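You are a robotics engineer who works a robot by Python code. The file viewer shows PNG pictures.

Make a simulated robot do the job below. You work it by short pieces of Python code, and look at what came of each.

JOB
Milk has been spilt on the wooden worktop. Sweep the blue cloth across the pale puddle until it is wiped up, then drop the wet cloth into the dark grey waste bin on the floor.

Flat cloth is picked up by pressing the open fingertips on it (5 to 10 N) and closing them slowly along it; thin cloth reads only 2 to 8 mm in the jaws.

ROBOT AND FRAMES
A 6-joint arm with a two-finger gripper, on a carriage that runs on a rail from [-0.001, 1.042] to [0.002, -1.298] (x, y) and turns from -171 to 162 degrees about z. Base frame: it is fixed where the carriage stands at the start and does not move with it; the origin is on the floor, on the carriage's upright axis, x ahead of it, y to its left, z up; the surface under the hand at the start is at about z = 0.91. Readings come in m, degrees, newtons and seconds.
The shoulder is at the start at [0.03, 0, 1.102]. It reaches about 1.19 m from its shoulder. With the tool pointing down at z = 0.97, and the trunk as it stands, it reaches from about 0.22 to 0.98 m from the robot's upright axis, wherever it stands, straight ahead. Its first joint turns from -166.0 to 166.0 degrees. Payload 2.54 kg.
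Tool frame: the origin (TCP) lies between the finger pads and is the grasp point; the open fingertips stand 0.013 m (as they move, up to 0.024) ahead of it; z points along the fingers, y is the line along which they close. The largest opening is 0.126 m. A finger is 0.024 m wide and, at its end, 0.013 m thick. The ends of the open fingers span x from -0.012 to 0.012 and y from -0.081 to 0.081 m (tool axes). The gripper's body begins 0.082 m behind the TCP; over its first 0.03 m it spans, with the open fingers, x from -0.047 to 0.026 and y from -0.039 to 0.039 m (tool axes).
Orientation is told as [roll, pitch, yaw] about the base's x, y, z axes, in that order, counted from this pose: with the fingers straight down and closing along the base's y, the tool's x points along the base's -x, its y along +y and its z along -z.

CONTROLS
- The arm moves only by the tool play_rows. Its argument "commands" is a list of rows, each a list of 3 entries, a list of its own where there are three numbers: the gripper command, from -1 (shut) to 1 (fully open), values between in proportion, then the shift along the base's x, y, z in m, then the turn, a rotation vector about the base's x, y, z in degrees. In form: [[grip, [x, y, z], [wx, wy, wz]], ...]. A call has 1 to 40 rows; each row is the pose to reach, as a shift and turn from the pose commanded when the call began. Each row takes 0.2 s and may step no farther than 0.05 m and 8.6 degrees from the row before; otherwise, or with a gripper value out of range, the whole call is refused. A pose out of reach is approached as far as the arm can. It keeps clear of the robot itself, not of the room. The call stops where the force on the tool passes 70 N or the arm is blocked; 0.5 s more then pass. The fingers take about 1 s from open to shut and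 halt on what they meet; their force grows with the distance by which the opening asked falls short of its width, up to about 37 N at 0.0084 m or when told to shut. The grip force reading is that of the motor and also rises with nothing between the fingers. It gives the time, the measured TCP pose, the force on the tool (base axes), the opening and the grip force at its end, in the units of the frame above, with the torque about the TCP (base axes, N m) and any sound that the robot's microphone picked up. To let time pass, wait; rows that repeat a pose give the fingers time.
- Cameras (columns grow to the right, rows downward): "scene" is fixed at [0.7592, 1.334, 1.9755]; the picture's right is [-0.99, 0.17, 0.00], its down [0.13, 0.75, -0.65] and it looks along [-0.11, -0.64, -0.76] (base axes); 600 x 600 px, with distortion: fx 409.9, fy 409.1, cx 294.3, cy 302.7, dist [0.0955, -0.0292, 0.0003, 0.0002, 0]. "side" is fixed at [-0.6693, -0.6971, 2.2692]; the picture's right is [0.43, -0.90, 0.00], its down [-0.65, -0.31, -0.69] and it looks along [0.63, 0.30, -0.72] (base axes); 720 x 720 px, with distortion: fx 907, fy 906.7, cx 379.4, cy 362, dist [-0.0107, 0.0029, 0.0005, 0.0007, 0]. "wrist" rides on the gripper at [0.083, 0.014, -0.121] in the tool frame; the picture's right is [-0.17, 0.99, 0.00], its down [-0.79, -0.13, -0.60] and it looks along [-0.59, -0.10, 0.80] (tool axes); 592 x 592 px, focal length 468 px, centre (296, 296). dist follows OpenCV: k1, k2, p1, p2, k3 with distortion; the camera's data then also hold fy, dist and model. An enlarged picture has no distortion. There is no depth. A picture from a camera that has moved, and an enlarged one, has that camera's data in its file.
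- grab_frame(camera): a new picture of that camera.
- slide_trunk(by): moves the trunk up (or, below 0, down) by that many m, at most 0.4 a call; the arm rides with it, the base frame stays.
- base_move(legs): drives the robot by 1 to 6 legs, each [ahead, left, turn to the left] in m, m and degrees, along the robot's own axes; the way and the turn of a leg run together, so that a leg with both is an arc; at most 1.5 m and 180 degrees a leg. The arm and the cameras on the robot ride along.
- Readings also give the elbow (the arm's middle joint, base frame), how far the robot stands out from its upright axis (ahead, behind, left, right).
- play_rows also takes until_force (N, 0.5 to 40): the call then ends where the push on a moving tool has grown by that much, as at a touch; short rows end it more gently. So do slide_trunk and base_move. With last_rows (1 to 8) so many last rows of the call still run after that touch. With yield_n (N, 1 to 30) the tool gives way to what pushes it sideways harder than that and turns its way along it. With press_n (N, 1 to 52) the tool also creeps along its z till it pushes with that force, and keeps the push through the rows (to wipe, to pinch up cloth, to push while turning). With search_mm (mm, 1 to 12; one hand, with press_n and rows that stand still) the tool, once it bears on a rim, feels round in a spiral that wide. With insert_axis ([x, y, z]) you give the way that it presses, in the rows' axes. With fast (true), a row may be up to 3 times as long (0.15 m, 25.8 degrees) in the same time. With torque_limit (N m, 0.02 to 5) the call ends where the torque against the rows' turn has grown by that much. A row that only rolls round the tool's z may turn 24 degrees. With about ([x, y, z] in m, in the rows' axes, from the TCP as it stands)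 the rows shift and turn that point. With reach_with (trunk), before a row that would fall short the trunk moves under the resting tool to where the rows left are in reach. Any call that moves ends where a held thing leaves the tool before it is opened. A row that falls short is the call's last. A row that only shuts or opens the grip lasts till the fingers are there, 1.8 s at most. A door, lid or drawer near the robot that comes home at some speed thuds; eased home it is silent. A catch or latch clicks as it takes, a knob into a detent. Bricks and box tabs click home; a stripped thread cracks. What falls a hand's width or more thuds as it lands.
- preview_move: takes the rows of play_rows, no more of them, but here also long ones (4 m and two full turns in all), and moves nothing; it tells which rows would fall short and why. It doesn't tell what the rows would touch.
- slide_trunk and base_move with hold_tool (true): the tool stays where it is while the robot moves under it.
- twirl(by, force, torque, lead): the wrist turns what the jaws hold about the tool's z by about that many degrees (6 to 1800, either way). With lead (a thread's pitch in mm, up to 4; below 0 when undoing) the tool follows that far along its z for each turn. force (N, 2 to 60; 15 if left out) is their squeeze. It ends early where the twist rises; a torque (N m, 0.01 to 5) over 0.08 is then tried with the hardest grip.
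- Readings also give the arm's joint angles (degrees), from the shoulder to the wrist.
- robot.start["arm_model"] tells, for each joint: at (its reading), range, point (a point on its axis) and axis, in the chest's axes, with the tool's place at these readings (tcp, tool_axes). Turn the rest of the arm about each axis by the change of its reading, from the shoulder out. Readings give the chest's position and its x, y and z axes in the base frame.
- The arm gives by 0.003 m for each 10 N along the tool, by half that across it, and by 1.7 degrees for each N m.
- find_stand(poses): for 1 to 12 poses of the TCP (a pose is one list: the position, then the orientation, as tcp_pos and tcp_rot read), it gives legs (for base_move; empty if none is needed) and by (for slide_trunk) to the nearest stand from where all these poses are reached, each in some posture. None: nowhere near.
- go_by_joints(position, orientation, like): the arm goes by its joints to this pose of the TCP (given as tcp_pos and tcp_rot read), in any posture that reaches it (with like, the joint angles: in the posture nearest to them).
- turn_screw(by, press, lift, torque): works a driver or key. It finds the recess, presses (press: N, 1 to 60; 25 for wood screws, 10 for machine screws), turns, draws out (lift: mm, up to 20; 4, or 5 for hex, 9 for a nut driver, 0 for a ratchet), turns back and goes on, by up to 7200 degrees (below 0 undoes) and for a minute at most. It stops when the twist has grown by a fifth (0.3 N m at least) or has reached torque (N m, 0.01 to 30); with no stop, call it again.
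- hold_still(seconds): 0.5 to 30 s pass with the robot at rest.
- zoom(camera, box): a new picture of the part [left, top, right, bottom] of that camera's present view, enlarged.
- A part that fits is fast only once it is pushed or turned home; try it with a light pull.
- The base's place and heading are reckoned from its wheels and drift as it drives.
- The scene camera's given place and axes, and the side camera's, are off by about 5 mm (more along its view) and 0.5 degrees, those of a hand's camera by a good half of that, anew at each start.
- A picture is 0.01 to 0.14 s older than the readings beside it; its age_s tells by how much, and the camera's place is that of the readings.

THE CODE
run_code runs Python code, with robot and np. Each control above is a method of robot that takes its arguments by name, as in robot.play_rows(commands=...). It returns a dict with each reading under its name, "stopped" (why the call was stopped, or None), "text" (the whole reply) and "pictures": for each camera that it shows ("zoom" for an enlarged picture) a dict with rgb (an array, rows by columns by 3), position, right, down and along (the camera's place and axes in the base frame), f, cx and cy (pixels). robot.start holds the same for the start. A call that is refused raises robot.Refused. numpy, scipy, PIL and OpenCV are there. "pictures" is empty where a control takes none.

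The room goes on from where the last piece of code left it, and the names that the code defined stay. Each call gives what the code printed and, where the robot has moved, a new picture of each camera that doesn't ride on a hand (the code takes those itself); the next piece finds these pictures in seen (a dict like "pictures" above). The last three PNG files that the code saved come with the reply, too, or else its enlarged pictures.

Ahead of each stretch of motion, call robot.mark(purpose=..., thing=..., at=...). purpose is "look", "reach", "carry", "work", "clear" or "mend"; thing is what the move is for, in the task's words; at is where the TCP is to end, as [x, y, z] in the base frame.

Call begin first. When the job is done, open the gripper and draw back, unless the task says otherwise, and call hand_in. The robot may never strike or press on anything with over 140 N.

Request:
begin()

```text
The code runs in /workdir/runs/start0.
time_s: 0.0
tcp_pos: [0.5335, 0.0535, 1.1291]
tcp_rot: [0.0, 0.0, 0.1]
wrist_force: [-0.5, -1.2, 0.3]
ft_torque: [-0.01, 0.03, -0.01]
finger_gap: 0.1248
gripper_force: 0.1
joint angles: [-6.2, 4.7, 0.0, 116.4, 0.0, 90.0, 6.2]
elbow: [0.0666, 0.0027, 1.5486]
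trunk travel left (down, up): [-0.323, 0.167]
robot x, y, heading: [0.0007, 0.0008, 0.2]
stands out: [0.58, 0.238, 1.272, 1.528]
chest position: [-0.0008, 0.0005, 1.1025]
chest axes: [[1.0, 0.0, 0.0], [0.0, 1.0, 0.0], [0.0, 0.0, 1.0]]
at 0 s; pictures: scene, side
```

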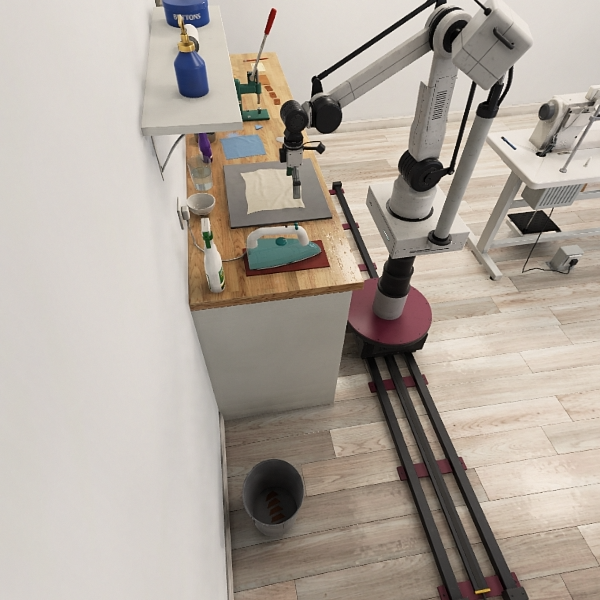

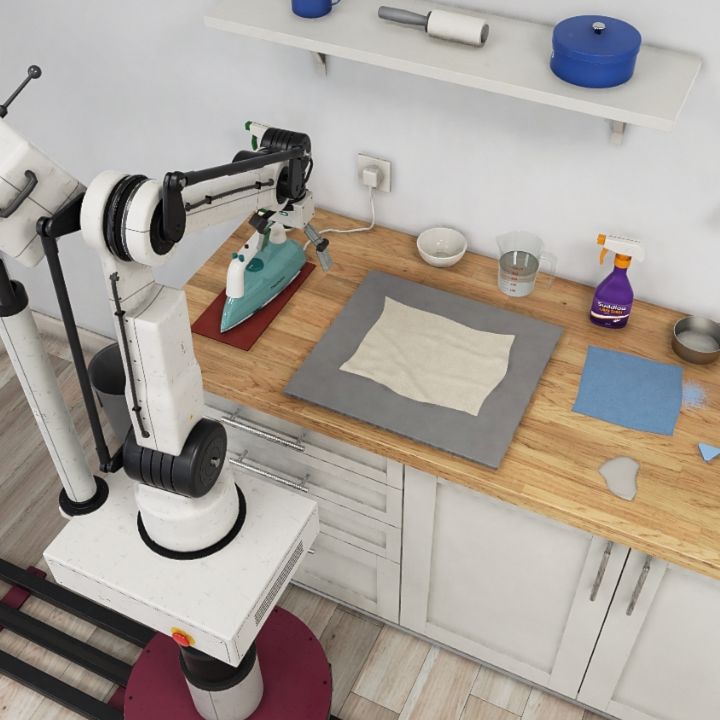

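```python
print(robot.start.keys())
print(robot.start['arm_model'])
for k,v in robot.start['pictures'].items():
    print(k,{a:b for a,b in v.items() if a!='rgb'})
z1=robot.zoom(camera='side',box=[540,310,720,530])
z2=robot.zoom(camera='scene',box=[190,70,340,220])
z3=robot.zoom(camera='scene',box=[210,420,350,560])
for z in (z1,z2,z3):
    print(z['text']); print({a:(b if a!='rgb' else b.shape) for a,b in z['pictures']['zoom'].items()})
```

```text
dict_keys(['stopped', 'text', 'time_s', 'tcp_pos', 'tcp_rot', 'wrist_force', 'ft_torque', 'finger_gap', 'gripper_force', 'joint angles', 'elbow', 'trunk travel left (down, up)', 'robot x, y, heading', 'stands out', 'chest position', 'chest axes', 'pictures', 'arm_model'])
{'at': [-6.17, 4.68, 0.0, 116.35, 0.0, 90.0, 6.17], 'range': [[-164.0, 164.0], [-52.0, 84.0], [0.0, 0.0], [28.0, 167.0], [-164.0, 164.0], [-115.0, 115.0], [-172.0, 172.0]], 'point': [[0.03, 0.0, -0.178], [0.03, 0.0, 0.0], [0.0409, 0.0012, 0.1337], [0.0663, 0.0039, 0.4457], [0.4341, 0.0437, 0.2625], [0.5335, 0.0545, 0.2625], [0.5335, 0.0545, 0.1975]], 'axis': [[0.0, 0.0, -1.0], [0.0, 0.0, 0.0], [0.0, 0.0, 0.0], [0.0, 0.0, 0.0], [0.9942, 0.1075, 0.0], [-0.1075, 0.9942, 0.0], [0.0, 0.0, -1.0]], 'slides': [False, False, False, False, False, False, False], 'tcp': [0.5335, 0.0545, 0.0268], 'tool_axes': [[-1.0, 0.0, 0.0], [0.0, 1.0, 0.0], [0.0, 0.0, -1.0]]}
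scene {'position': array([0.7592, 1.334 , 1.9755]), 'right': array([-0.9854,  0.1702,  0.    ]), 'down': array([ 0.1298,  0.7515, -0.6468]), 'along': array([-0.1101, -0.6374, -0.7626]), 'f': 409.9, 'cx': 294.3, 'cy': 302.7, 'fy': 409.1, 'dist': array([ 0.0955, -0.0292,  0.0003,  0.0002,  0.    ]), 'model': 'radial', 'age_s': 0.065}
wrist {'position': array([0.4504, 0.0691, 1.2503]), 'right': array([ 1.666e-01,  9.860e-01, -6.000e-04]), 'down': array([ 0.7908, -0.1332,  0.5974]), 'along': array([ 0.589 , -0.1   , -0.8019]), 'f': 468.0, 'cx': 296.0, 'cy': 296.0, 'age_s': 0.05}
side {'position': array([-0.6693, -0.6971,  2.2692]), 'right': array([ 0.4266, -0.9044,  0.    ]), 'down': array([-0.6511, -0.3071, -0.694 ]), 'along': array([ 0.6277,  0.2961, -0.7199]), 'f': 907.0, 'cx': 379.4, 'cy': 362.0, 'fy': 906.7, 'dist': array([-0.0107,  0.0029,  0.0005,  0.0007,  0.    ]), 'model': 'radial', 'age_s': 0.078}
3.27 times; it has an f, cx and cy of its own
{'position': array([-0.6693, -0.6971,  2.2692]), 'right': array([ 0.4266, -0.9044,  0.    ]), 'down': array([-0.6511, -0.3071, -0.694 ]), 'along': array([ 0.6277,  0.2961, -0.7199]), 'f': 2965.1, 'cx': -459.8, 'cy': 170.3, 'age_s': 0.078, 'rgb': (720, 720, 3)}
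4.03 times; it has an f, cx and cy of its own
{'position': array([0.7592, 1.334 , 1.9755]), 'right': array([-0.9854,  0.1702,  0.    ]), 'down': array([ 0.1298,  0.7515, -0.6468]), 'along': array([-0.1101, -0.6374, -0.7626]), 'f': 1653.0, 'cx': 416.6, 'cy': 923.4, 'age_s': 0.065, 'rgb': (600, 600, 3)}
4.33 times; it has an f, cx and cy of its own
{'position': array([0.7592, 1.334 , 1.9755]), 'right': array([-0.9854,  0.1702,  0.    ]), 'down': array([ 0.1298,  0.7515, -0.6468]), 'along': array([-0.1101, -0.6374, -0.7626]), 'f': 1775.5, 'cx': 361.0, 'cy': -492.7, 'age_s': 0.065, 'rgb': (600, 600, 3)}
at 0 s; pictures: 002_zoom.png, 003_zoom.png, 004_zoom.png
```

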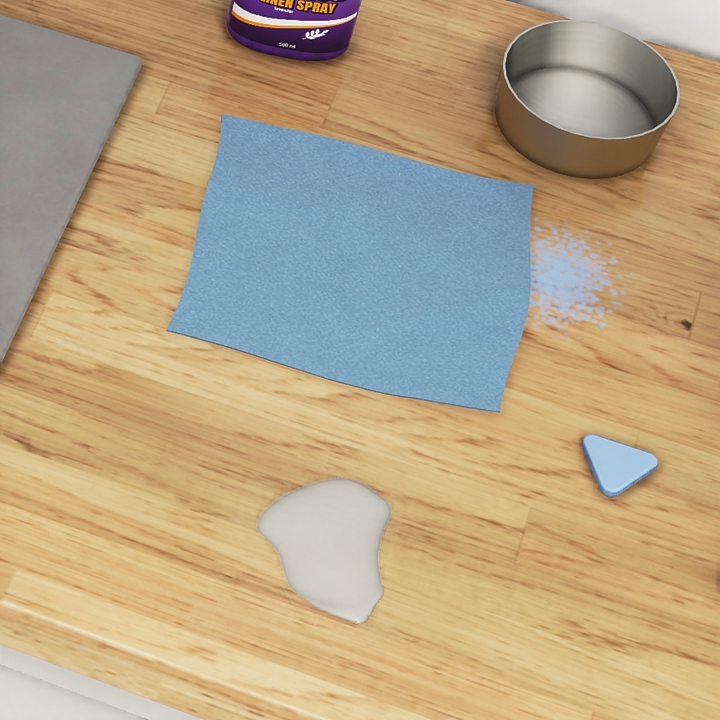

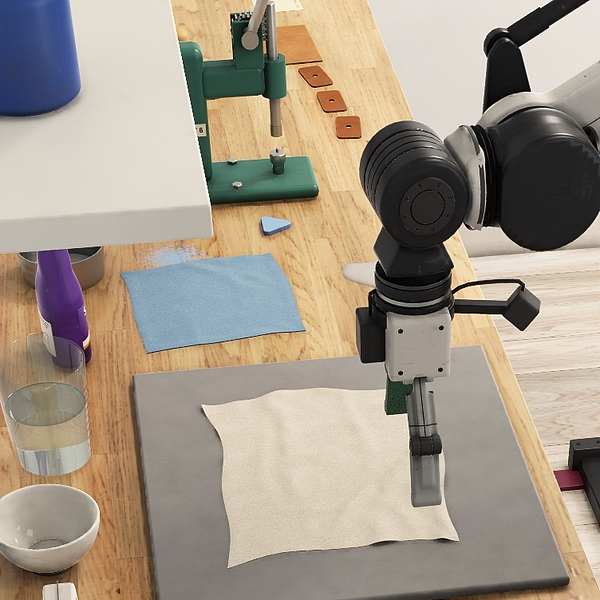

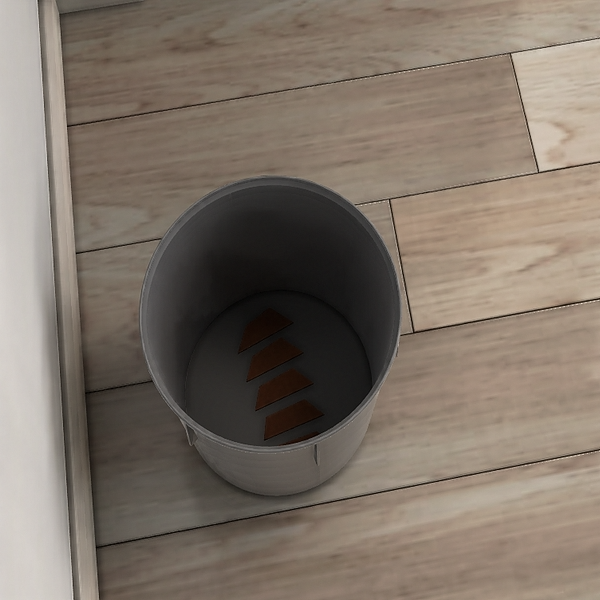

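```python
import cv2
from PIL import Image
def ray(c,u,v):
    if 'dist' in c and c.get('dist') is not None:
        K=np.array([[c['f'],0,c['cx']],[0,c.get('fy',c['f']),c['cy']],[0,0,1.]])
        x,y=cv2.undistortPoints(np.array([[[u,v]]],float),K,np.array(c['dist']))[0,0]
    else:
        x=(u-c['cx'])/c['f'];y=(v-c['cy'])/c['f']
    d=np.array(c['along'])+x*np.array(c['right'])+y*np.array(c['down'])
    return np.array(c['position']),d/np.linalg.norm(d)
def onz(c,u,v,z):
    p,d=ray(c,u,v);return p+d*(z-p[2])/d[2]
def tri(*obs):
    A=np.zeros((3,3));b=np.zeros(3);rs=[]
    for c,u,v in obs:
        p,d=ray(c,u,v);M=np.eye(3)-np.outer(d,d);A+=M;b+=M@p;rs.append((p,M))
    x=np.linalg.solve(A,b);return x,[np.linalg.norm(M@(x-p)) for p,M in rs]
def proj(c,P):
    q=np.array(P)-np.array(c['position']);x=q@c['right']/(q@c['along']);y=q@c['down']/(q@c['along'])
    if c.get('dist') is not None:
        k=c['dist'];r=x*x+y*y;s=1+k[0]*r+k[1]*r*r;x*=s;y*=s
    return np.array([c['cx']+c['f']*x,c['cy']+c.get('fy',c['f'])*y])
np.set_printoptions(precision=4,suppress=True)
Z1=z1['pictures']['zoom'];Z2=z2['pictures']['zoom'];Z3=z3['pictures']['zoom']
S=robot.start['pictures']['side'];C=robot.start['pictures']['scene']
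for n,a,b in [('cloth far left',(222,115),(147,352)),('cloth near left',(167,330),(305,330)),('near right',(500,411),(271,254)),('far right',(533,185),(121,272)),('chalk',(618,461),(274,223)),('mat far right',(141,57),(134,375))]:
    print(n,tri((Z1,*a),(Z2,*b)),onz(Z1,*a,0.91),onz(Z2,*b,0.91))
print('puddle')
for a in [(257,525),(290,492),(340,478),(380,494),(390,512),(380,550),(383,592),(362,623),(325,612),(290,585),(278,550)]:
    print(onz(Z1,*a,0.91))
print('edge',[onz(Z1,*a,0.91) for a in [(0,603),(330,720)]])
print('dust',[onz(Z1,*a,0.91) for a in [(565,272),(625,280),(560,225),(555,332)]])
print('pan',[onz(Z1,*a,0.91) for a in [(580,178),(497,120)]])
print('spray',[onz(Z1,*a,0.91) for a in [(290,58),(230,35),(350,50)]])
print('mat',[onz(S,*a,0.92) for a in [(497,468),(565,327),(283,392),(371,270)]])
print('press',[onz(Z2,*a,0.91) for a in [(318,198),(210,203),(308,162)]])
Image.fromarray(robot.start['pictures']['wrist']['rgb']).save('w.png')
z4=robot.zoom(camera='side',box=[60,320,200,460]);Z4=z4['pictures']['zoom']
Image.fromarray(Z4['rgb']).save('z4.png')
z5=robot.zoom(camera='scene',box=[130,0,370,330]);Z5=z5['pictures']['zoom']
Image.fromarray(Z5['rgb']).save('z5.png')
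```

```text
cloth far left (array([ 0.7688, -0.5155,  0.8952]), [np.float64(0.002882993255990047), np.float64(0.002882993255989959)]) [ 0.7495 -0.5166  0.91  ] [ 0.7706 -0.4944  0.91  ]
cloth near left (array([ 0.5739, -0.5373,  0.8933]), [np.float64(0.002158130032577653), np.float64(0.0021581300325776943)]) [ 0.5562 -0.5385  0.91  ] [ 0.5781 -0.5114  0.91  ]
near right (array([ 0.5951, -0.7354,  0.8925]), [np.float64(5.3628557996917e-06), np.float64(5.362855799707472e-06)]) [ 0.5791 -0.7349  0.91  ] [ 0.5977 -0.702   0.91  ]
far right (array([ 0.7899, -0.7133,  0.8957]), [np.float64(0.0016694345158329007), np.float64(0.0016694345158326943)]) [ 0.7725 -0.7126  0.91  ] [ 0.7906 -0.689   0.91  ]
chalk (array([ 0.5824, -0.8064,  0.8978]), [np.float64(0.0002843333664562924), np.float64(0.0002843333664561309)]) [ 0.5709 -0.8053  0.91  ] [ 0.5845 -0.7827  0.91  ]
mat far right (array([ 0.7877, -0.4525,  0.9047]), [np.float64(0.0020248684866743557), np.float64(0.0020248684866742703)]) [ 0.7794 -0.4529  0.91  ] [ 0.789  -0.4466  0.91  ]
puddle
[ 0.436  -0.6282  0.91  ]
[ 0.4672 -0.6388  0.91  ]
[ 0.4896 -0.6623  0.91  ]
[ 0.488  -0.6861  0.91  ]
[ 0.4776 -0.6945  0.91  ]
[ 0.4485 -0.6961  0.91  ]
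[ 0.4205 -0.7048  0.91  ]
[ 0.3948 -0.6995  0.91  ]
[ 0.3933 -0.679   0.91  ]
[ 0.403  -0.6564  0.91  ]
[ 0.4239 -0.6438  0.91  ]
edge [array([ 0.3219, -0.5133,  0.91  ]), array([ 0.3248, -0.6999,  0.91  ])]
dust [array([ 0.7065, -0.7465,  0.91  ]), array([ 0.7156, -0.7812,  0.91  ]), array([ 0.745 , -0.7354,  0.91  ]), array([ 0.6548, -0.7512,  0.91  ])]
pan [array([ 0.7914, -0.7383,  0.91  ]), array([ 0.821 , -0.6789,  0.91  ])]
spray [array([ 0.8204, -0.5422,  0.91  ]), array([ 0.825 , -0.5002,  0.91  ]), array([ 0.8449, -0.5761,  0.91  ])]
mat [array([ 0.3529, -0.4563,  0.92  ]), array([ 0.7715, -0.4579,  0.92  ]), array([ 0.3492, -0.0031,  0.92  ]), array([0.7638, 0.0002, 0.92  ])]
press [array([ 0.5182, -0.8411,  0.91  ]), array([ 0.6628, -0.8519,  0.91  ]), array([ 0.5181, -0.9469,  0.91  ])]
at 0 s; pictures: w.png, z4.png, z5.png
```

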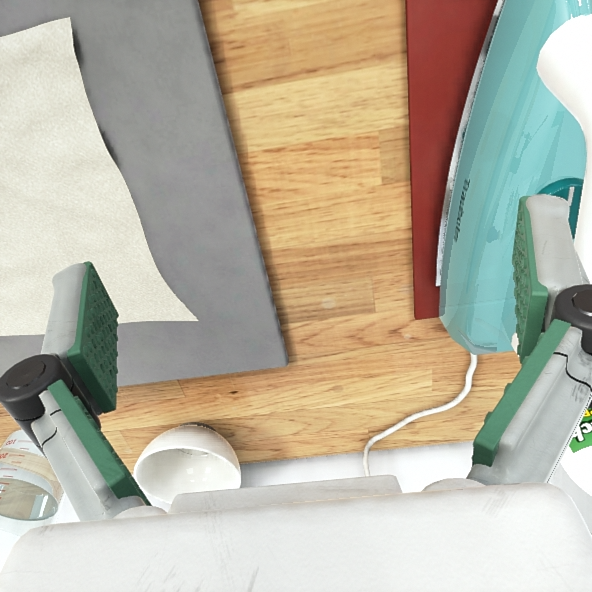

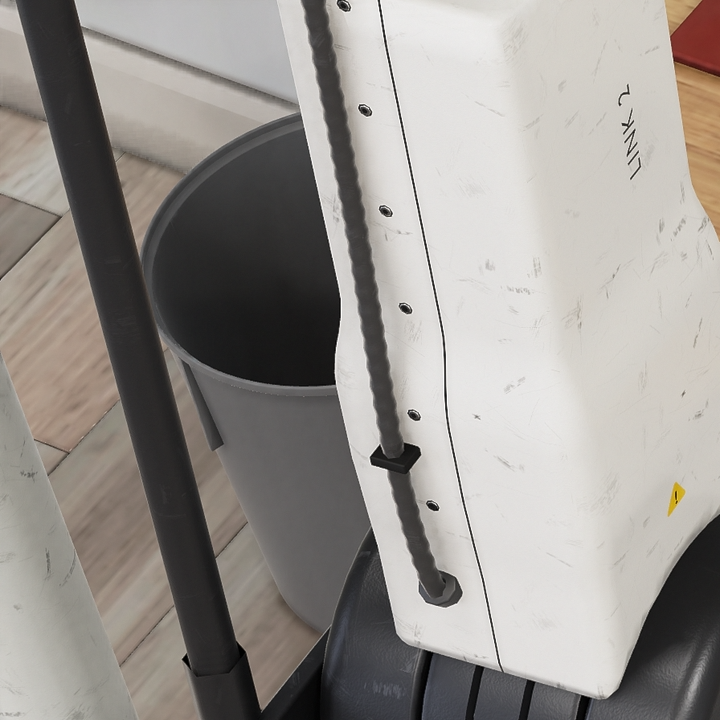

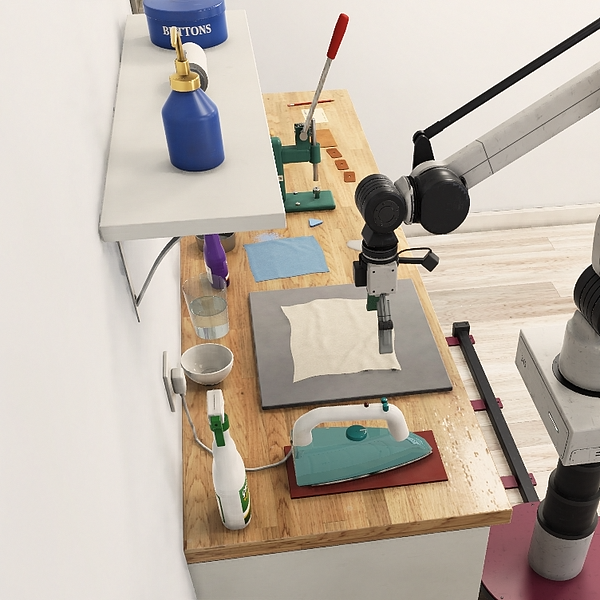

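```python
from scipy.optimize import least_squares
rim3=[(270,176),(200,200),(155,255),(140,320),(155,380),(200,432),(270,453),(330,437),(380,385),(401,310),(385,245),(340,196)]
rim4=[(300,113),(240,135),(185,178),(150,230),(140,275),(155,325),(200,370),(260,392),(330,395)]
def res(p):
    r=[]
    for c,pts in((Z3,rim3),(Z4,rim4)):
        for a in pts:
            q=onz(c,*a,p[2]);r.append(np.hypot(q[0]-p[0],q[1]-p[1])-p[3])
    return r
s=least_squares(res,[0.7,0.7,0.3,0.12]);print(s.x,np.round(s.fun,4))
print('shelf left front', tri((Z5,285,213),(S,204,16)))
print('shelf right front', tri((Z5,246,10),(S,674,121)))
print('worktop left front', onz(Z5,512,510,0.895), 'left back',onz(Z5,186,555,0.895))
print('spray top',tri((Z5,214,395),(S,250,125)))
print('iron top',tri((Z5,385,403),(S,236,256)))
print('purple spray top', onz(S,612,325,0.895))
print('press ram',onz(Z2,278,168,0.915))
for y in (-0.85,-0.9,-0.95):
    p,d=ray(Z5,344,15);print('handle',p+d*(y-p[1])/d[1])
z6=robot.zoom(camera='scene',box=[300,220,380,300])
z7=robot.zoom(camera='side',box=[560,420,680,540])
```

```text
[0.7533 0.8302 0.2387 0.1236] [-0.      0.0018  0.0012  0.001  -0.0011 -0.0026 -0.0036 -0.0043 -0.007
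 -0.0066 -0.0056 -0.0036 -0.0013  0.0029  0.0032  0.004   0.0049  0.0044
  0.0051  0.0045  0.0026]
shelf left front (array([0.713 , 0.3262, 1.4809]), [np.float64(0.0025092788919721227), np.float64(0.002509278891972233)])
shelf right front (array([ 0.7155, -0.5732,  1.4789]), [np.float64(0.0017476029328122363), np.float64(0.0017476029328123244)])
worktop left front [0.3399 0.3784 0.895 ] left back [0.9567 0.3858 0.895 ]
spray top (array([0.843 , 0.3255, 1.184 ]), [np.float64(0.017086504669400444), np.float64(0.017086504669400607)])
iron top (array([0.5541, 0.2112, 1.0471]), [np.float64(0.00484647337788426), np.float64(0.004846473377884073)])
purple spray top [ 0.8483 -0.5448  0.895 ]
press ram [ 0.5621 -0.9256  0.915 ]
handle [ 0.4739 -0.85    1.3842]
handle [ 0.4674 -0.9     1.3706]
handle [ 0.4609 -0.95    1.3571]
at 0 s; pictures: 007_zoom.png, 008_zoom.png
```

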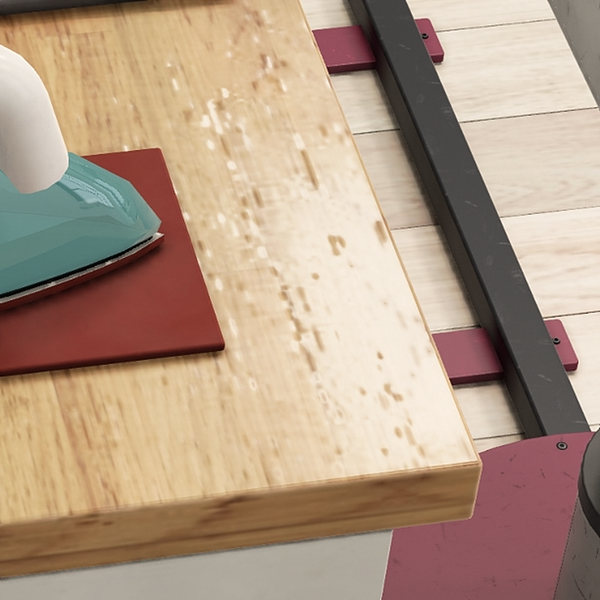

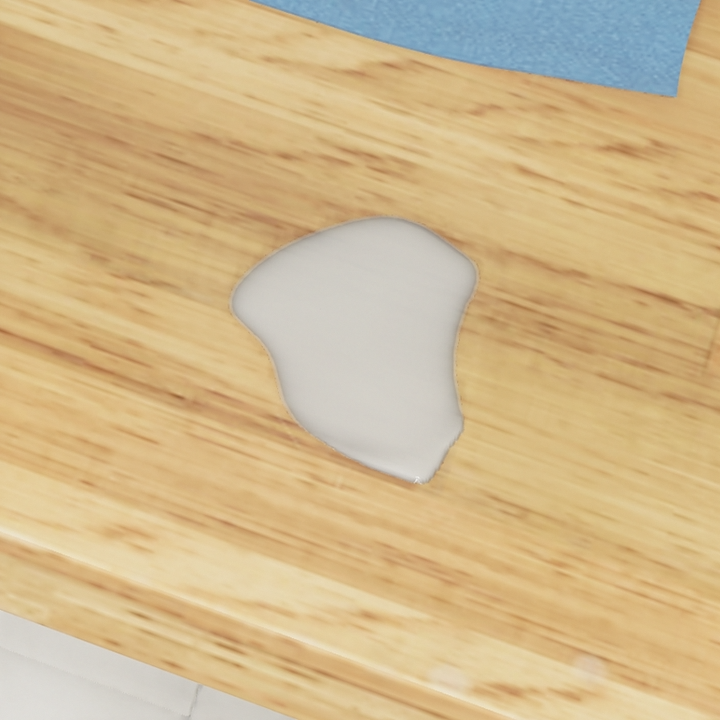

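```python
from scipy.interpolate import CubicSpline, PchipInterpolator
def show(r):
    print(r['text'])
def smooth(pts,step=0.045,ramp=3):
    """points along a flowing path through pts, easing in and out"""
    pts=np.array(pts,float)
    d=np.r_[0,np.cumsum(np.linalg.norm(np.diff(pts,axis=0),axis=1))]
    f=PchipInterpolator(d,pts) if len(pts)>2 else (lambda t:pts[0]+np.outer(t/d[-1],pts[1]-pts[0]))
    P=f(np.linspace(0,d[-1],2000));L=np.r_[0,np.cumsum(np.linalg.norm(np.diff(P,axis=0),axis=1))]
    n=1
    while True:
        w=np.array([min(1,(i+1)/(ramp+1),(n-i)/(ramp+1)) for i in range(n)])
        if w.sum()*step>=L[-1]:break
        n+=1
    s=np.cumsum(w)/w.sum()*L[-1]
    return np.array([np.interp(s,L,P[:,k]) for k in range(3)]).T
def mkrows(P,p0,g0,g1=None,rot=(0,0,0)):
    g1=g0 if g1 is None else g1;n=len(P)
    return [[float(g0+(g1-g0)*(i+1)/n),[float(v) for v in P[i]-p0],[float(v*(i+1)/n) for v in rot]] for i in range(n)]
p0=np.array(robot.start['tcp_pos'])
P=smooth([p0,[0.60,-0.30,1.09],[0.668,-0.58,1.01],[0.678,-0.623,0.955]])
rows=mkrows(P,p0,1,0.3)
print(len(rows));print(robot.preview_move(commands=rows)['text'])
print(robot.find_stand(poses=[[0.678,-0.623,0.91,0,0,0],[0.40,-0.70,0.91,0,0,0],[0.6,-0.70,0.91,0,0,0]])['text'])
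print(robot.find_stand(poses=[[0.75,0.83,0.40,0,0,0]])['text'])
```

```text
20
every row is in reach
legs: [[0.0003, -0.2237, 0.0]]
by: 0.0
legs: [[-0.0008, 0.6013, 0.0]]
by: -0.3
at 0 s; pictures: scene, side
```

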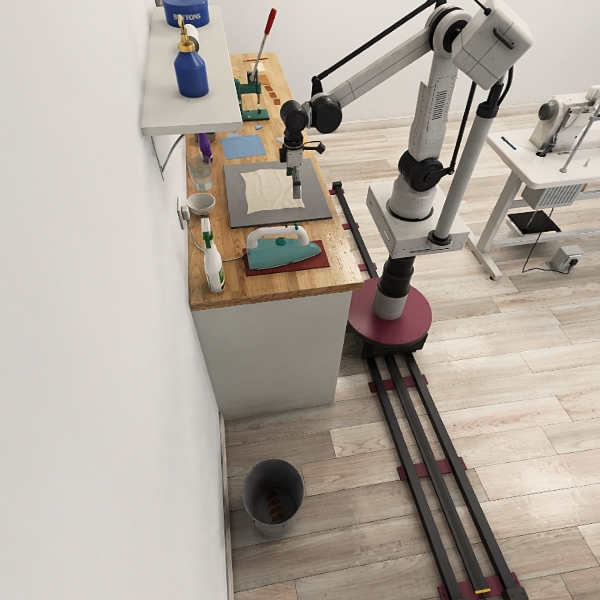

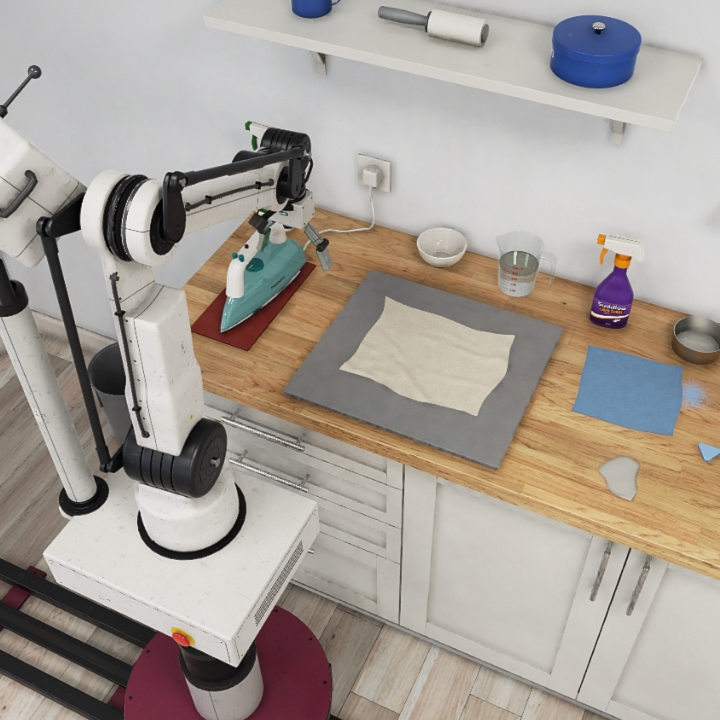

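```python
for T in ([0.678,-0.623,0.90],[0.70,-0.65,0.90],[0.72,-0.67,0.90],[0.6,-0.70,0.90],[0.40,-0.70,0.90]):
    print(T,robot.preview_move(commands=[[0.3,list(np.array(T)-p0),[0,0,0]]])['text'])
```

```text
[0.678, -0.623, 0.9] every row is in reach
[0.7, -0.65, 0.9] every row is in reach
[0.72, -0.67, 0.9] would fall short: row 1 (row 1: joint 2 at its end (1 is at the shoulder); short by 0.004 m and 0.0 degrees; no clear posture reaches the last pose from here; it does with the tool turned by [-30.0, 0.0, 0.0] degrees about the base axes; with reach_with the robot looks for a place from which the rows are in reach)
[0.6, -0.7, 0.9] every row is in reach
[0.4, -0.7, 0.9] every row is in reach
at 0 s; pictures: scene, side
```

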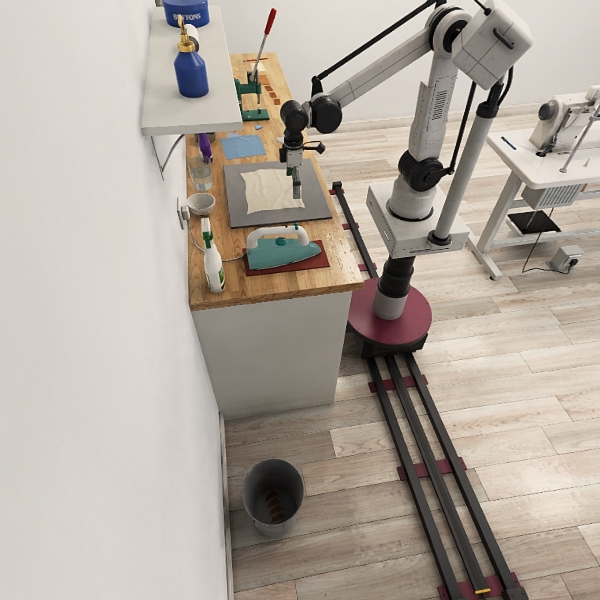

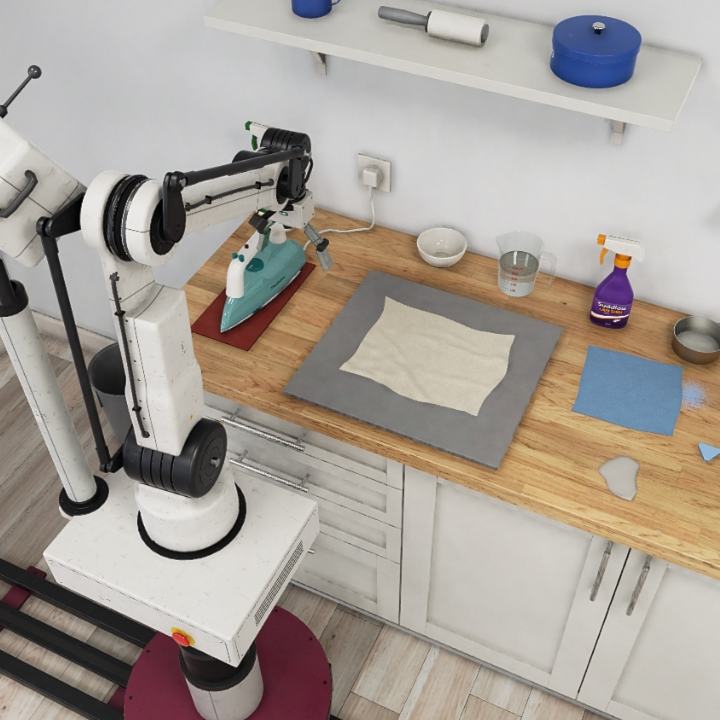

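```python
robot.mark(purpose='reach',thing='blue cloth',at=[0.678,-0.623,0.92])
r=robot.play_rows(commands=rows);show(r)
W1=robot.grab_frame(camera='wrist')['pictures']['wrist'];Image.fromarray(W1['rgb']).save('w1.png')
```

```text
time_s: 4.7
tcp_pos: [0.6755, -0.6246, 0.9548]
tcp_rot: [0.0, -0.1, -0.2]
wrist_force: [-0.1, 0.2, -0.2]
ft_torque: [-0.02, 0.0, -0.01]
finger_gap: 0.0821
gripper_force: 0.0
joint angles: [44.0, 63.4, 0.0, 105.7, -0.1, 89.9, -43.8]
elbow: [0.3187, -0.278, 1.3053]
joints allow a turn about the tool's z of: [210.0, -120.0]
trunk travel left (down, up): [-0.323, 0.167]
robot x, y, heading: [0.0007, 0.0008, 0.2]
stands out: [0.729, 0.238, 1.272, 1.528]
chest position: [-0.0008, 0.0005, 1.1025]
chest axes: [[1.0, 0.0, 0.0], [0.0, 1.0, 0.0], [0.0, 0.0, 1.0]]
at 5 s; pictures: scene, side, w1.png
```

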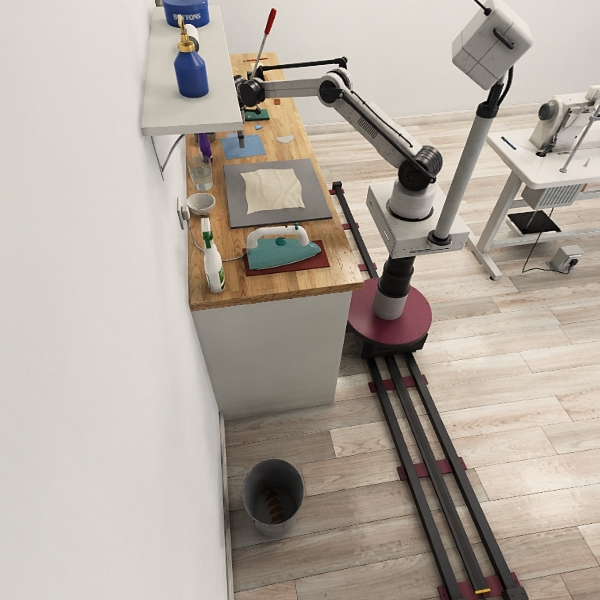

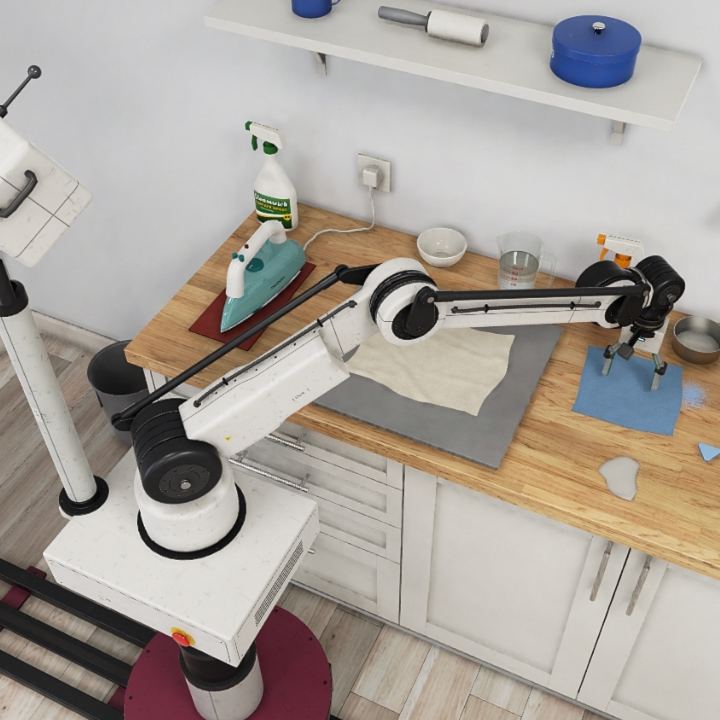

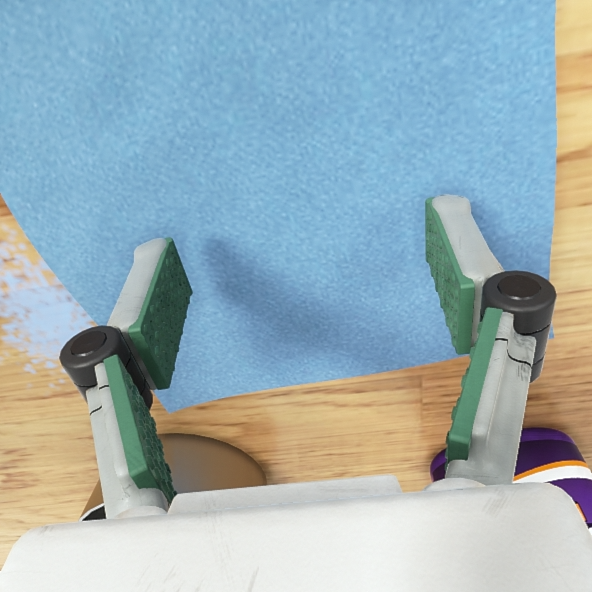

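```python
print(tri((W1,170,412),(Z1,533,185),(Z2,121,272)),tri((W1,554,337),(Z1,222,115),(Z2,147,352)))
print(onz(W1,170,412,0.9),onz(W1,554,337,0.9))
r=robot.play_rows(commands=[[0.3,[0,0,-0.004*(i+1)],[0,0,0]] for i in range(13)],until_force=3);show(r)
```

```text
(array([ 0.7901, -0.7151,  0.8974]), [np.float64(0.004226176975041673), np.float64(0.0037177364552042442), np.float64(0.0013202831797025922)]) (array([ 0.7684, -0.5127,  0.8977]), [np.float64(0.0032663308125047627), np.float64(0.004607028472529343), np.float64(0.0027112508856729583)])
[ 0.7915 -0.7181  0.9   ] [ 0.7684 -0.5103  0.9   ]
time_s: 6.7
tcp_pos: [0.6765, -0.6226, 0.9331]
tcp_rot: [0.1, -0.1, -0.2]
wrist_force: [0.6, 0.2, 2.8]
ft_torque: [-0.01, -0.03, -0.04]
finger_gap: 0.0797
gripper_force: 0.3
joint angles: [43.9, 64.6, 0.0, 107.7, 0.0, 89.9, -43.7]
elbow: [0.3203, -0.2806, 1.2975]
joints allow a turn about the tool's z of: [210.0, -120.0]
trunk travel left (down, up): [-0.323, 0.167]
robot x, y, heading: [0.0007, 0.0008, 0.2]
stands out: [0.73, 0.238, 1.272, 1.528]
chest position: [-0.0009, 0.0006, 1.1025]
chest axes: [[1.0, 0.0001, 0.0001], [-0.0001, 1.0, -0.0001], [-0.0001, 0.0001, 1.0]]
stopped in row 8: the force on the tool changed by as much as was asked; the commanded pose now lies on the row's line, as far along as the tool got
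at 7 s; pictures: scene, side
```

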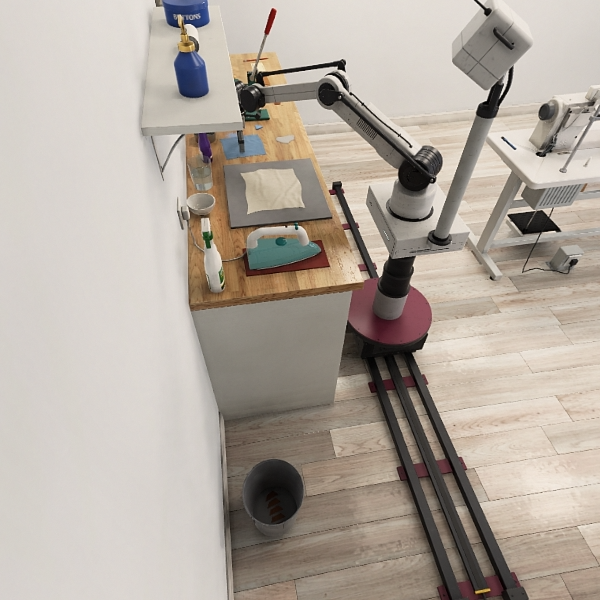

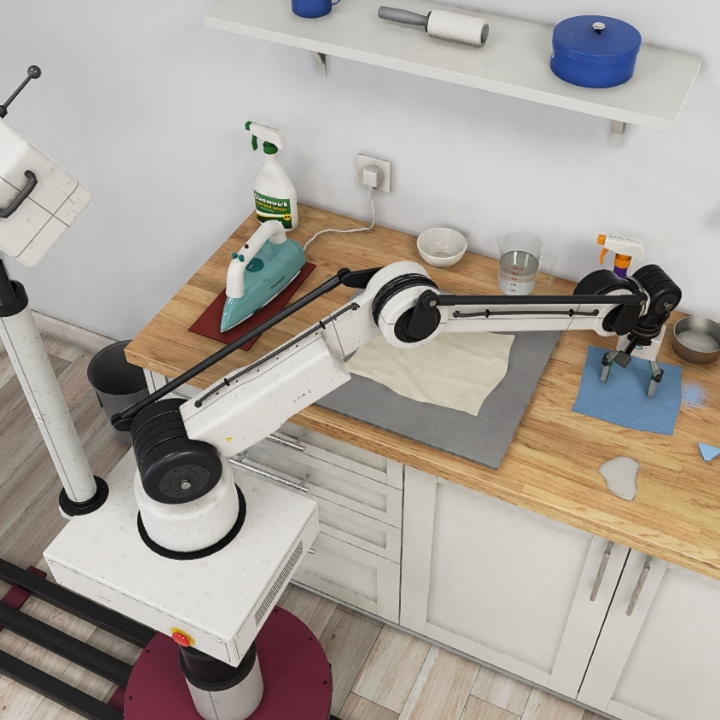

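```python
gs=[0.3,0.3]+list(np.linspace(0.3,-1,13)[1:])+[-1]
r=robot.play_rows(commands=[[float(g),[0,0,0],[0,0,0]] for g in gs],press_n=7.5);show(r)
W2=robot.grab_frame(camera='wrist')['pictures']['wrist'];Image.fromarray(W2['rgb']).save('w2.png')
Za=robot.zoom(camera='side',box=[540,310,720,530])['pictures']['zoom'];Image.fromarray(Za['rgb']).save('za.png')
Zb=robot.zoom(camera='scene',box=[210,95,310,195])['pictures']['zoom'];Image.fromarray(Zb['rgb']).save('zb.png')
```

```text
time_s: 21.7
tcp_pos: [0.6758, -0.6221, 0.934]
tcp_rot: [0.0, 0.1, 0.0]
wrist_force: [-0.1, -0.2, 7.6]
mean force: [-0.21, 0.31, 7.21]
ft_torque: [-0.02, 0.03, 0.01]
finger_gap: 0.0024
gripper_force: 35.5
joint angles: [43.9, 64.8, 0.0, 107.5, 0.0, 90.0, -43.9]
elbow: [0.3234, -0.2786, 1.2974]
joints allow a turn about the tool's z of: [210.0, -120.0]
trunk travel left (down, up): [-0.323, 0.167]
robot x, y, heading: [0.0007, 0.0008, 0.2]
stands out: [0.731, 0.238, 1.272, 1.528]
chest position: [-0.0011, 0.0008, 1.1025]
chest axes: [[1.0, 0.0, 0.0003], [0.0, 1.0, -0.0003], [-0.0003, 0.0003, 1.0]]
at 22 s; pictures: scene, side, w2.png, za.png, zb.png
```

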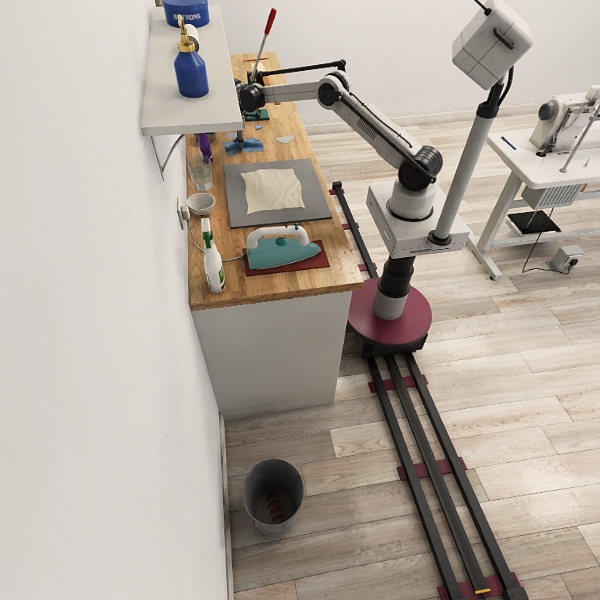

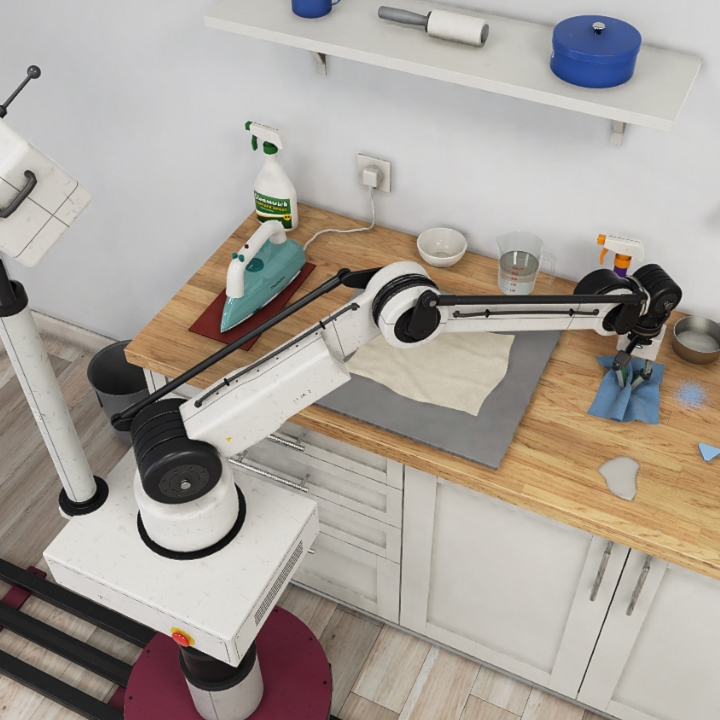

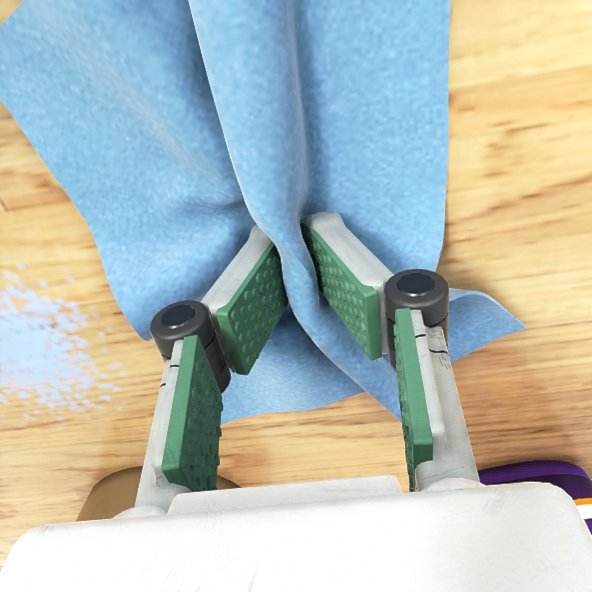

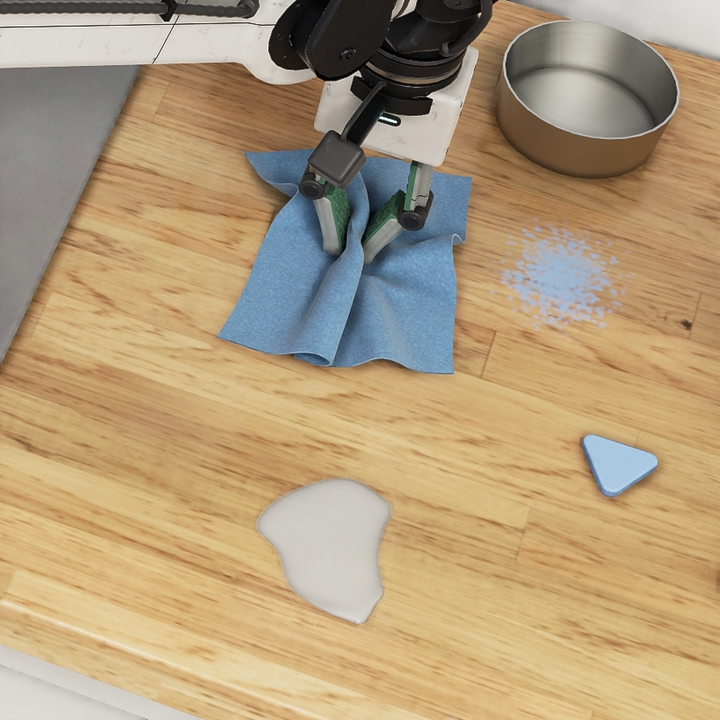

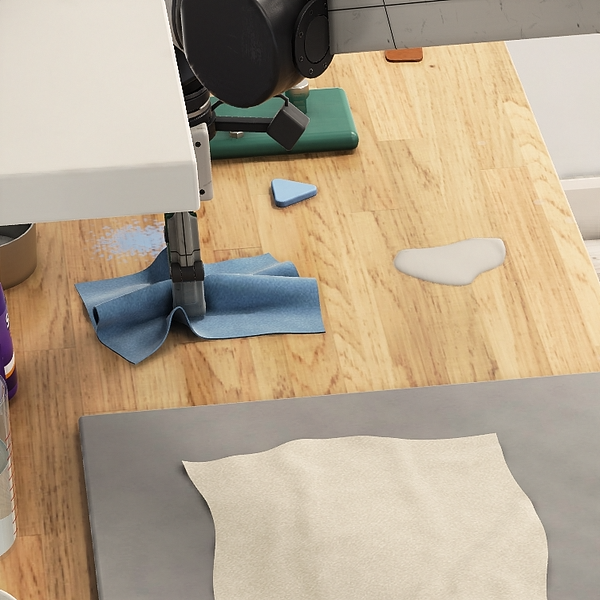

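```python
p=np.array(r['tcp_pos'])
off=p-onz(Za,352,250,0.912);off[2]=0;print('side offset',off)
offb=p-onz(Zb,190,308,0.912);offb[2]=0;print('scene offset',offb)
print([onz(Za,*a,0.911)[:2]+off[:2] for a in [(257,525),(340,478),(390,512),(383,592),(362,623),(290,585)]])
print([onz(Zb,*a,0.911)[:2]+offb[:2] for a in [(394,262),(455,286),(505,255),(497,238)]])
z=p[2]
P=smooth([p,[0.60,-0.638,z],[0.52,-0.652,z],[0.44,-0.654,z],[0.416,-0.670,z],[0.44,-0.686,z],[0.50,-0.683,z],[0.61,-0.655,z]],step=0.014,ramp=2)
print(len(P))
assert len(P)<=40
robot.mark(purpose='work',thing='pale puddle of milk',at=[0.61,-0.655,float(z)])
r=robot.play_rows(commands=mkrows(P,p,-1),press_n=5);show(r)
def looks():
    global Wn,Za,Zb
    Wn=robot.grab_frame(camera='wrist')['pictures']['wrist'];Image.fromarray(Wn['rgb']).save('w2.png')
    Za=robot.zoom(camera='side',box=[540,330,720,550])['pictures']['zoom'];Image.fromarray(Za['rgb']).save('za.png')
    Zb=robot.zoom(camera='scene',box=[215,95,315,195])['pictures']['zoom'];Image.fromarray(Zb['rgb']).save('zb.png')
looks()
```

```text
side offset [0.0091 0.0011 0.    ]
scene offset [-0.0147 -0.0298  0.    ]
[array([ 0.4443, -0.6271]), array([ 0.4979, -0.6613]), array([ 0.4859, -0.6935]), array([ 0.4288, -0.7037]), array([ 0.4031, -0.6984]), array([ 0.4113, -0.6554])]
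[array([ 0.4992, -0.6693]), array([ 0.4546, -0.6216]), array([ 0.4048, -0.6649]), array([ 0.4067, -0.6944])]
36
time_s: 29.5
tcp_pos: [0.6109, -0.6546, 0.934]
tcp_rot: [0.0, 0.2, 0.0]
wrist_force: [-2.7, 0.2, 5.5]
ft_torque: [0.0, 0.09, 0.01]
finger_gap: 0.0024
gripper_force: 35.0
joint angles: [48.5, 61.1, 0.0, 111.2, -0.1, 90.1, -48.4]
elbow: [0.2866, -0.2922, 1.3181]
joints allow a turn about the tool's z of: [220.0, -120.0]
trunk travel left (down, up): [-0.323, 0.167]
robot x, y, heading: [0.0007, 0.0008, 0.2]
stands out: [0.664, 0.237, 1.272, 1.528]
chest position: [-0.0011, 0.0007, 1.1025]
chest axes: [[1.0, 0.0, 0.0003], [0.0, 1.0, -0.0002], [-0.0003, 0.0002, 1.0]]
at 30 s; pictures: scene, side, w2.png, za.png, zb.png
```

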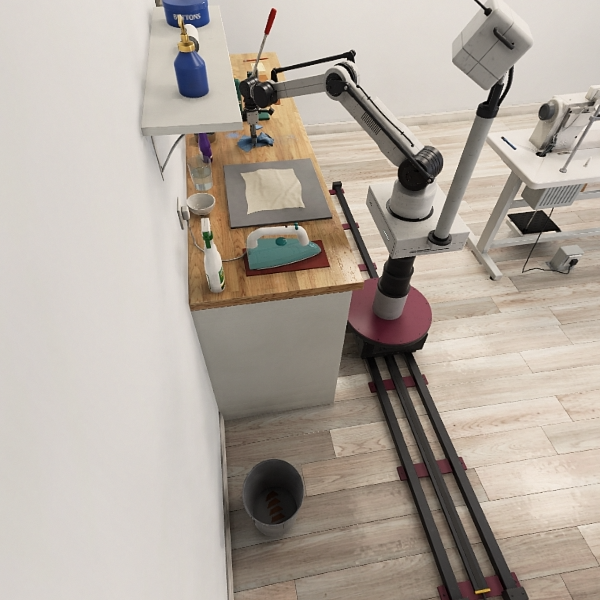

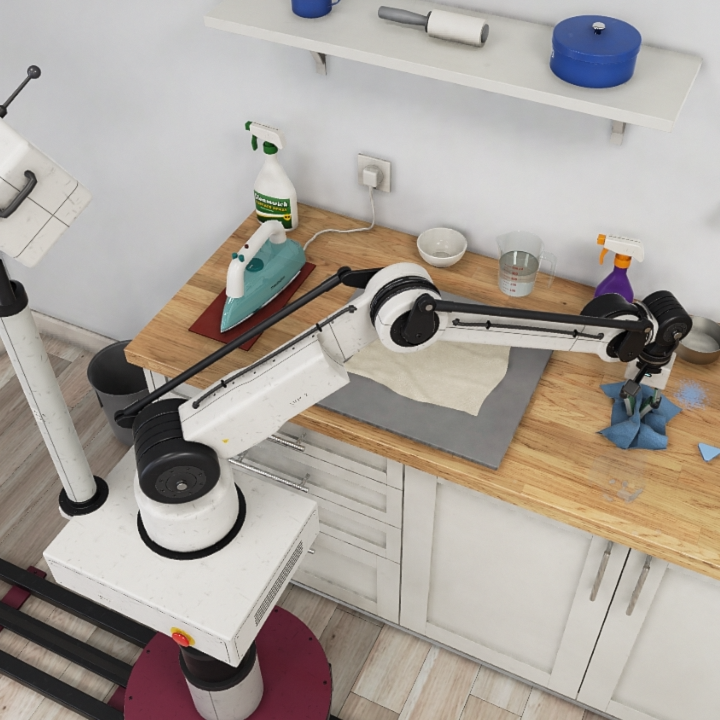

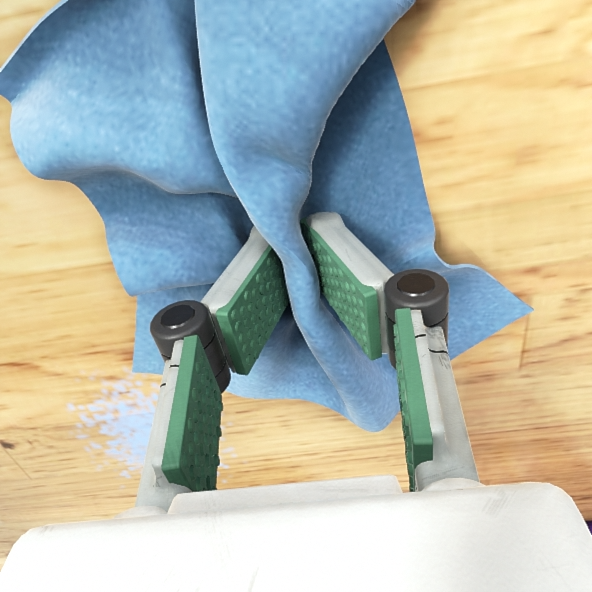

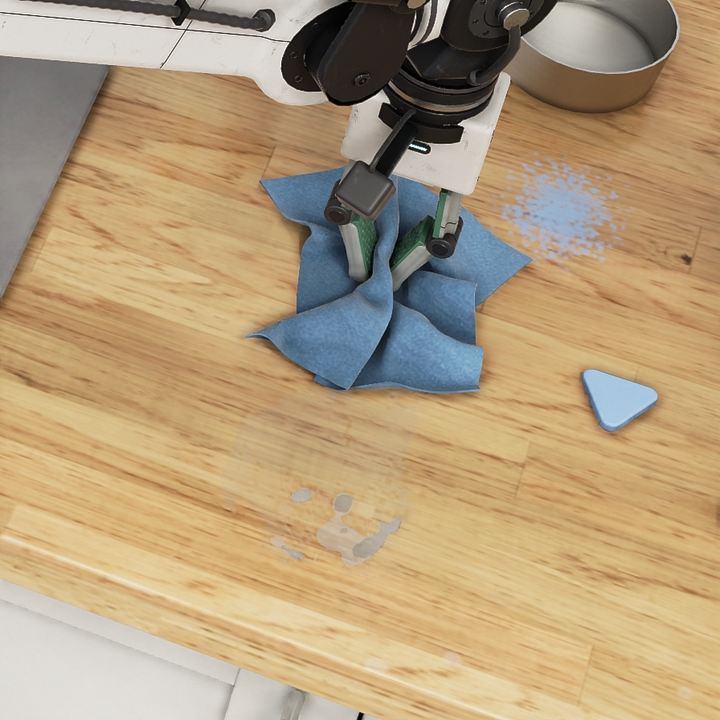

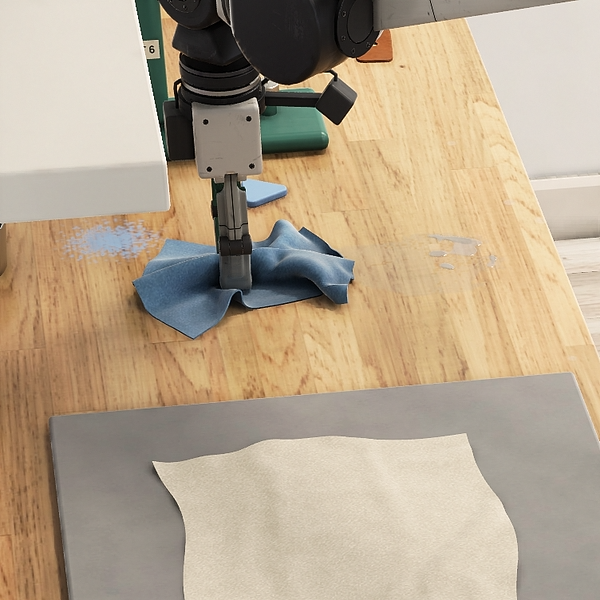

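```python
Zc=robot.zoom(camera='side',box=[560,420,680,540])['pictures']['zoom'];Image.fromarray(Zc['rgb']).save('zc.png')
Z7=z7['pictures']['zoom']
for a in [(300,495),(343,503),(398,522),(360,555),(325,540),(275,541),(300,557),(355,567),(225,490),(240,420),(415,410)]:
    print(a,onz(Za,*a,0.911)[:2]+off[:2])
print('edge',onz(Za,0,535,0.911)[:2]+off[:2],onz(Za,400,680,0.911)[:2]+off[:2], onz(Zb,550,235,0.911)[:2]+offb[:2])
d=cv2.GaussianBlur(Zc['rgb'].astype(float)-Z7['rgb'].astype(float),(0,0),1.5)
Image.fromarray(np.clip(128+4*d,0,255).astype(np.uint8)).save('d.png')
```

```text
(300, 495) [ 0.4302 -0.656 ]
(343, 503) [ 0.4351 -0.6794]
(398, 522) [ 0.4354 -0.7106]
(360, 555) [ 0.4042 -0.697 ]
(325, 540) [ 0.4059 -0.6768]
(275, 541) [ 0.3933 -0.6518]
(300, 557) [ 0.3887 -0.6672]
(355, 567) [ 0.3951 -0.6966]
(225, 490) [ 0.4155 -0.6167]
(240, 420) [ 0.4678 -0.6105]
(415, 410) [ 0.5181 -0.7001]
edge [ 0.3318 -0.5118] [ 0.3332 -0.737 ] [ 0.3357 -0.6877]
at 30 s; pictures: zc.png, d.png
```

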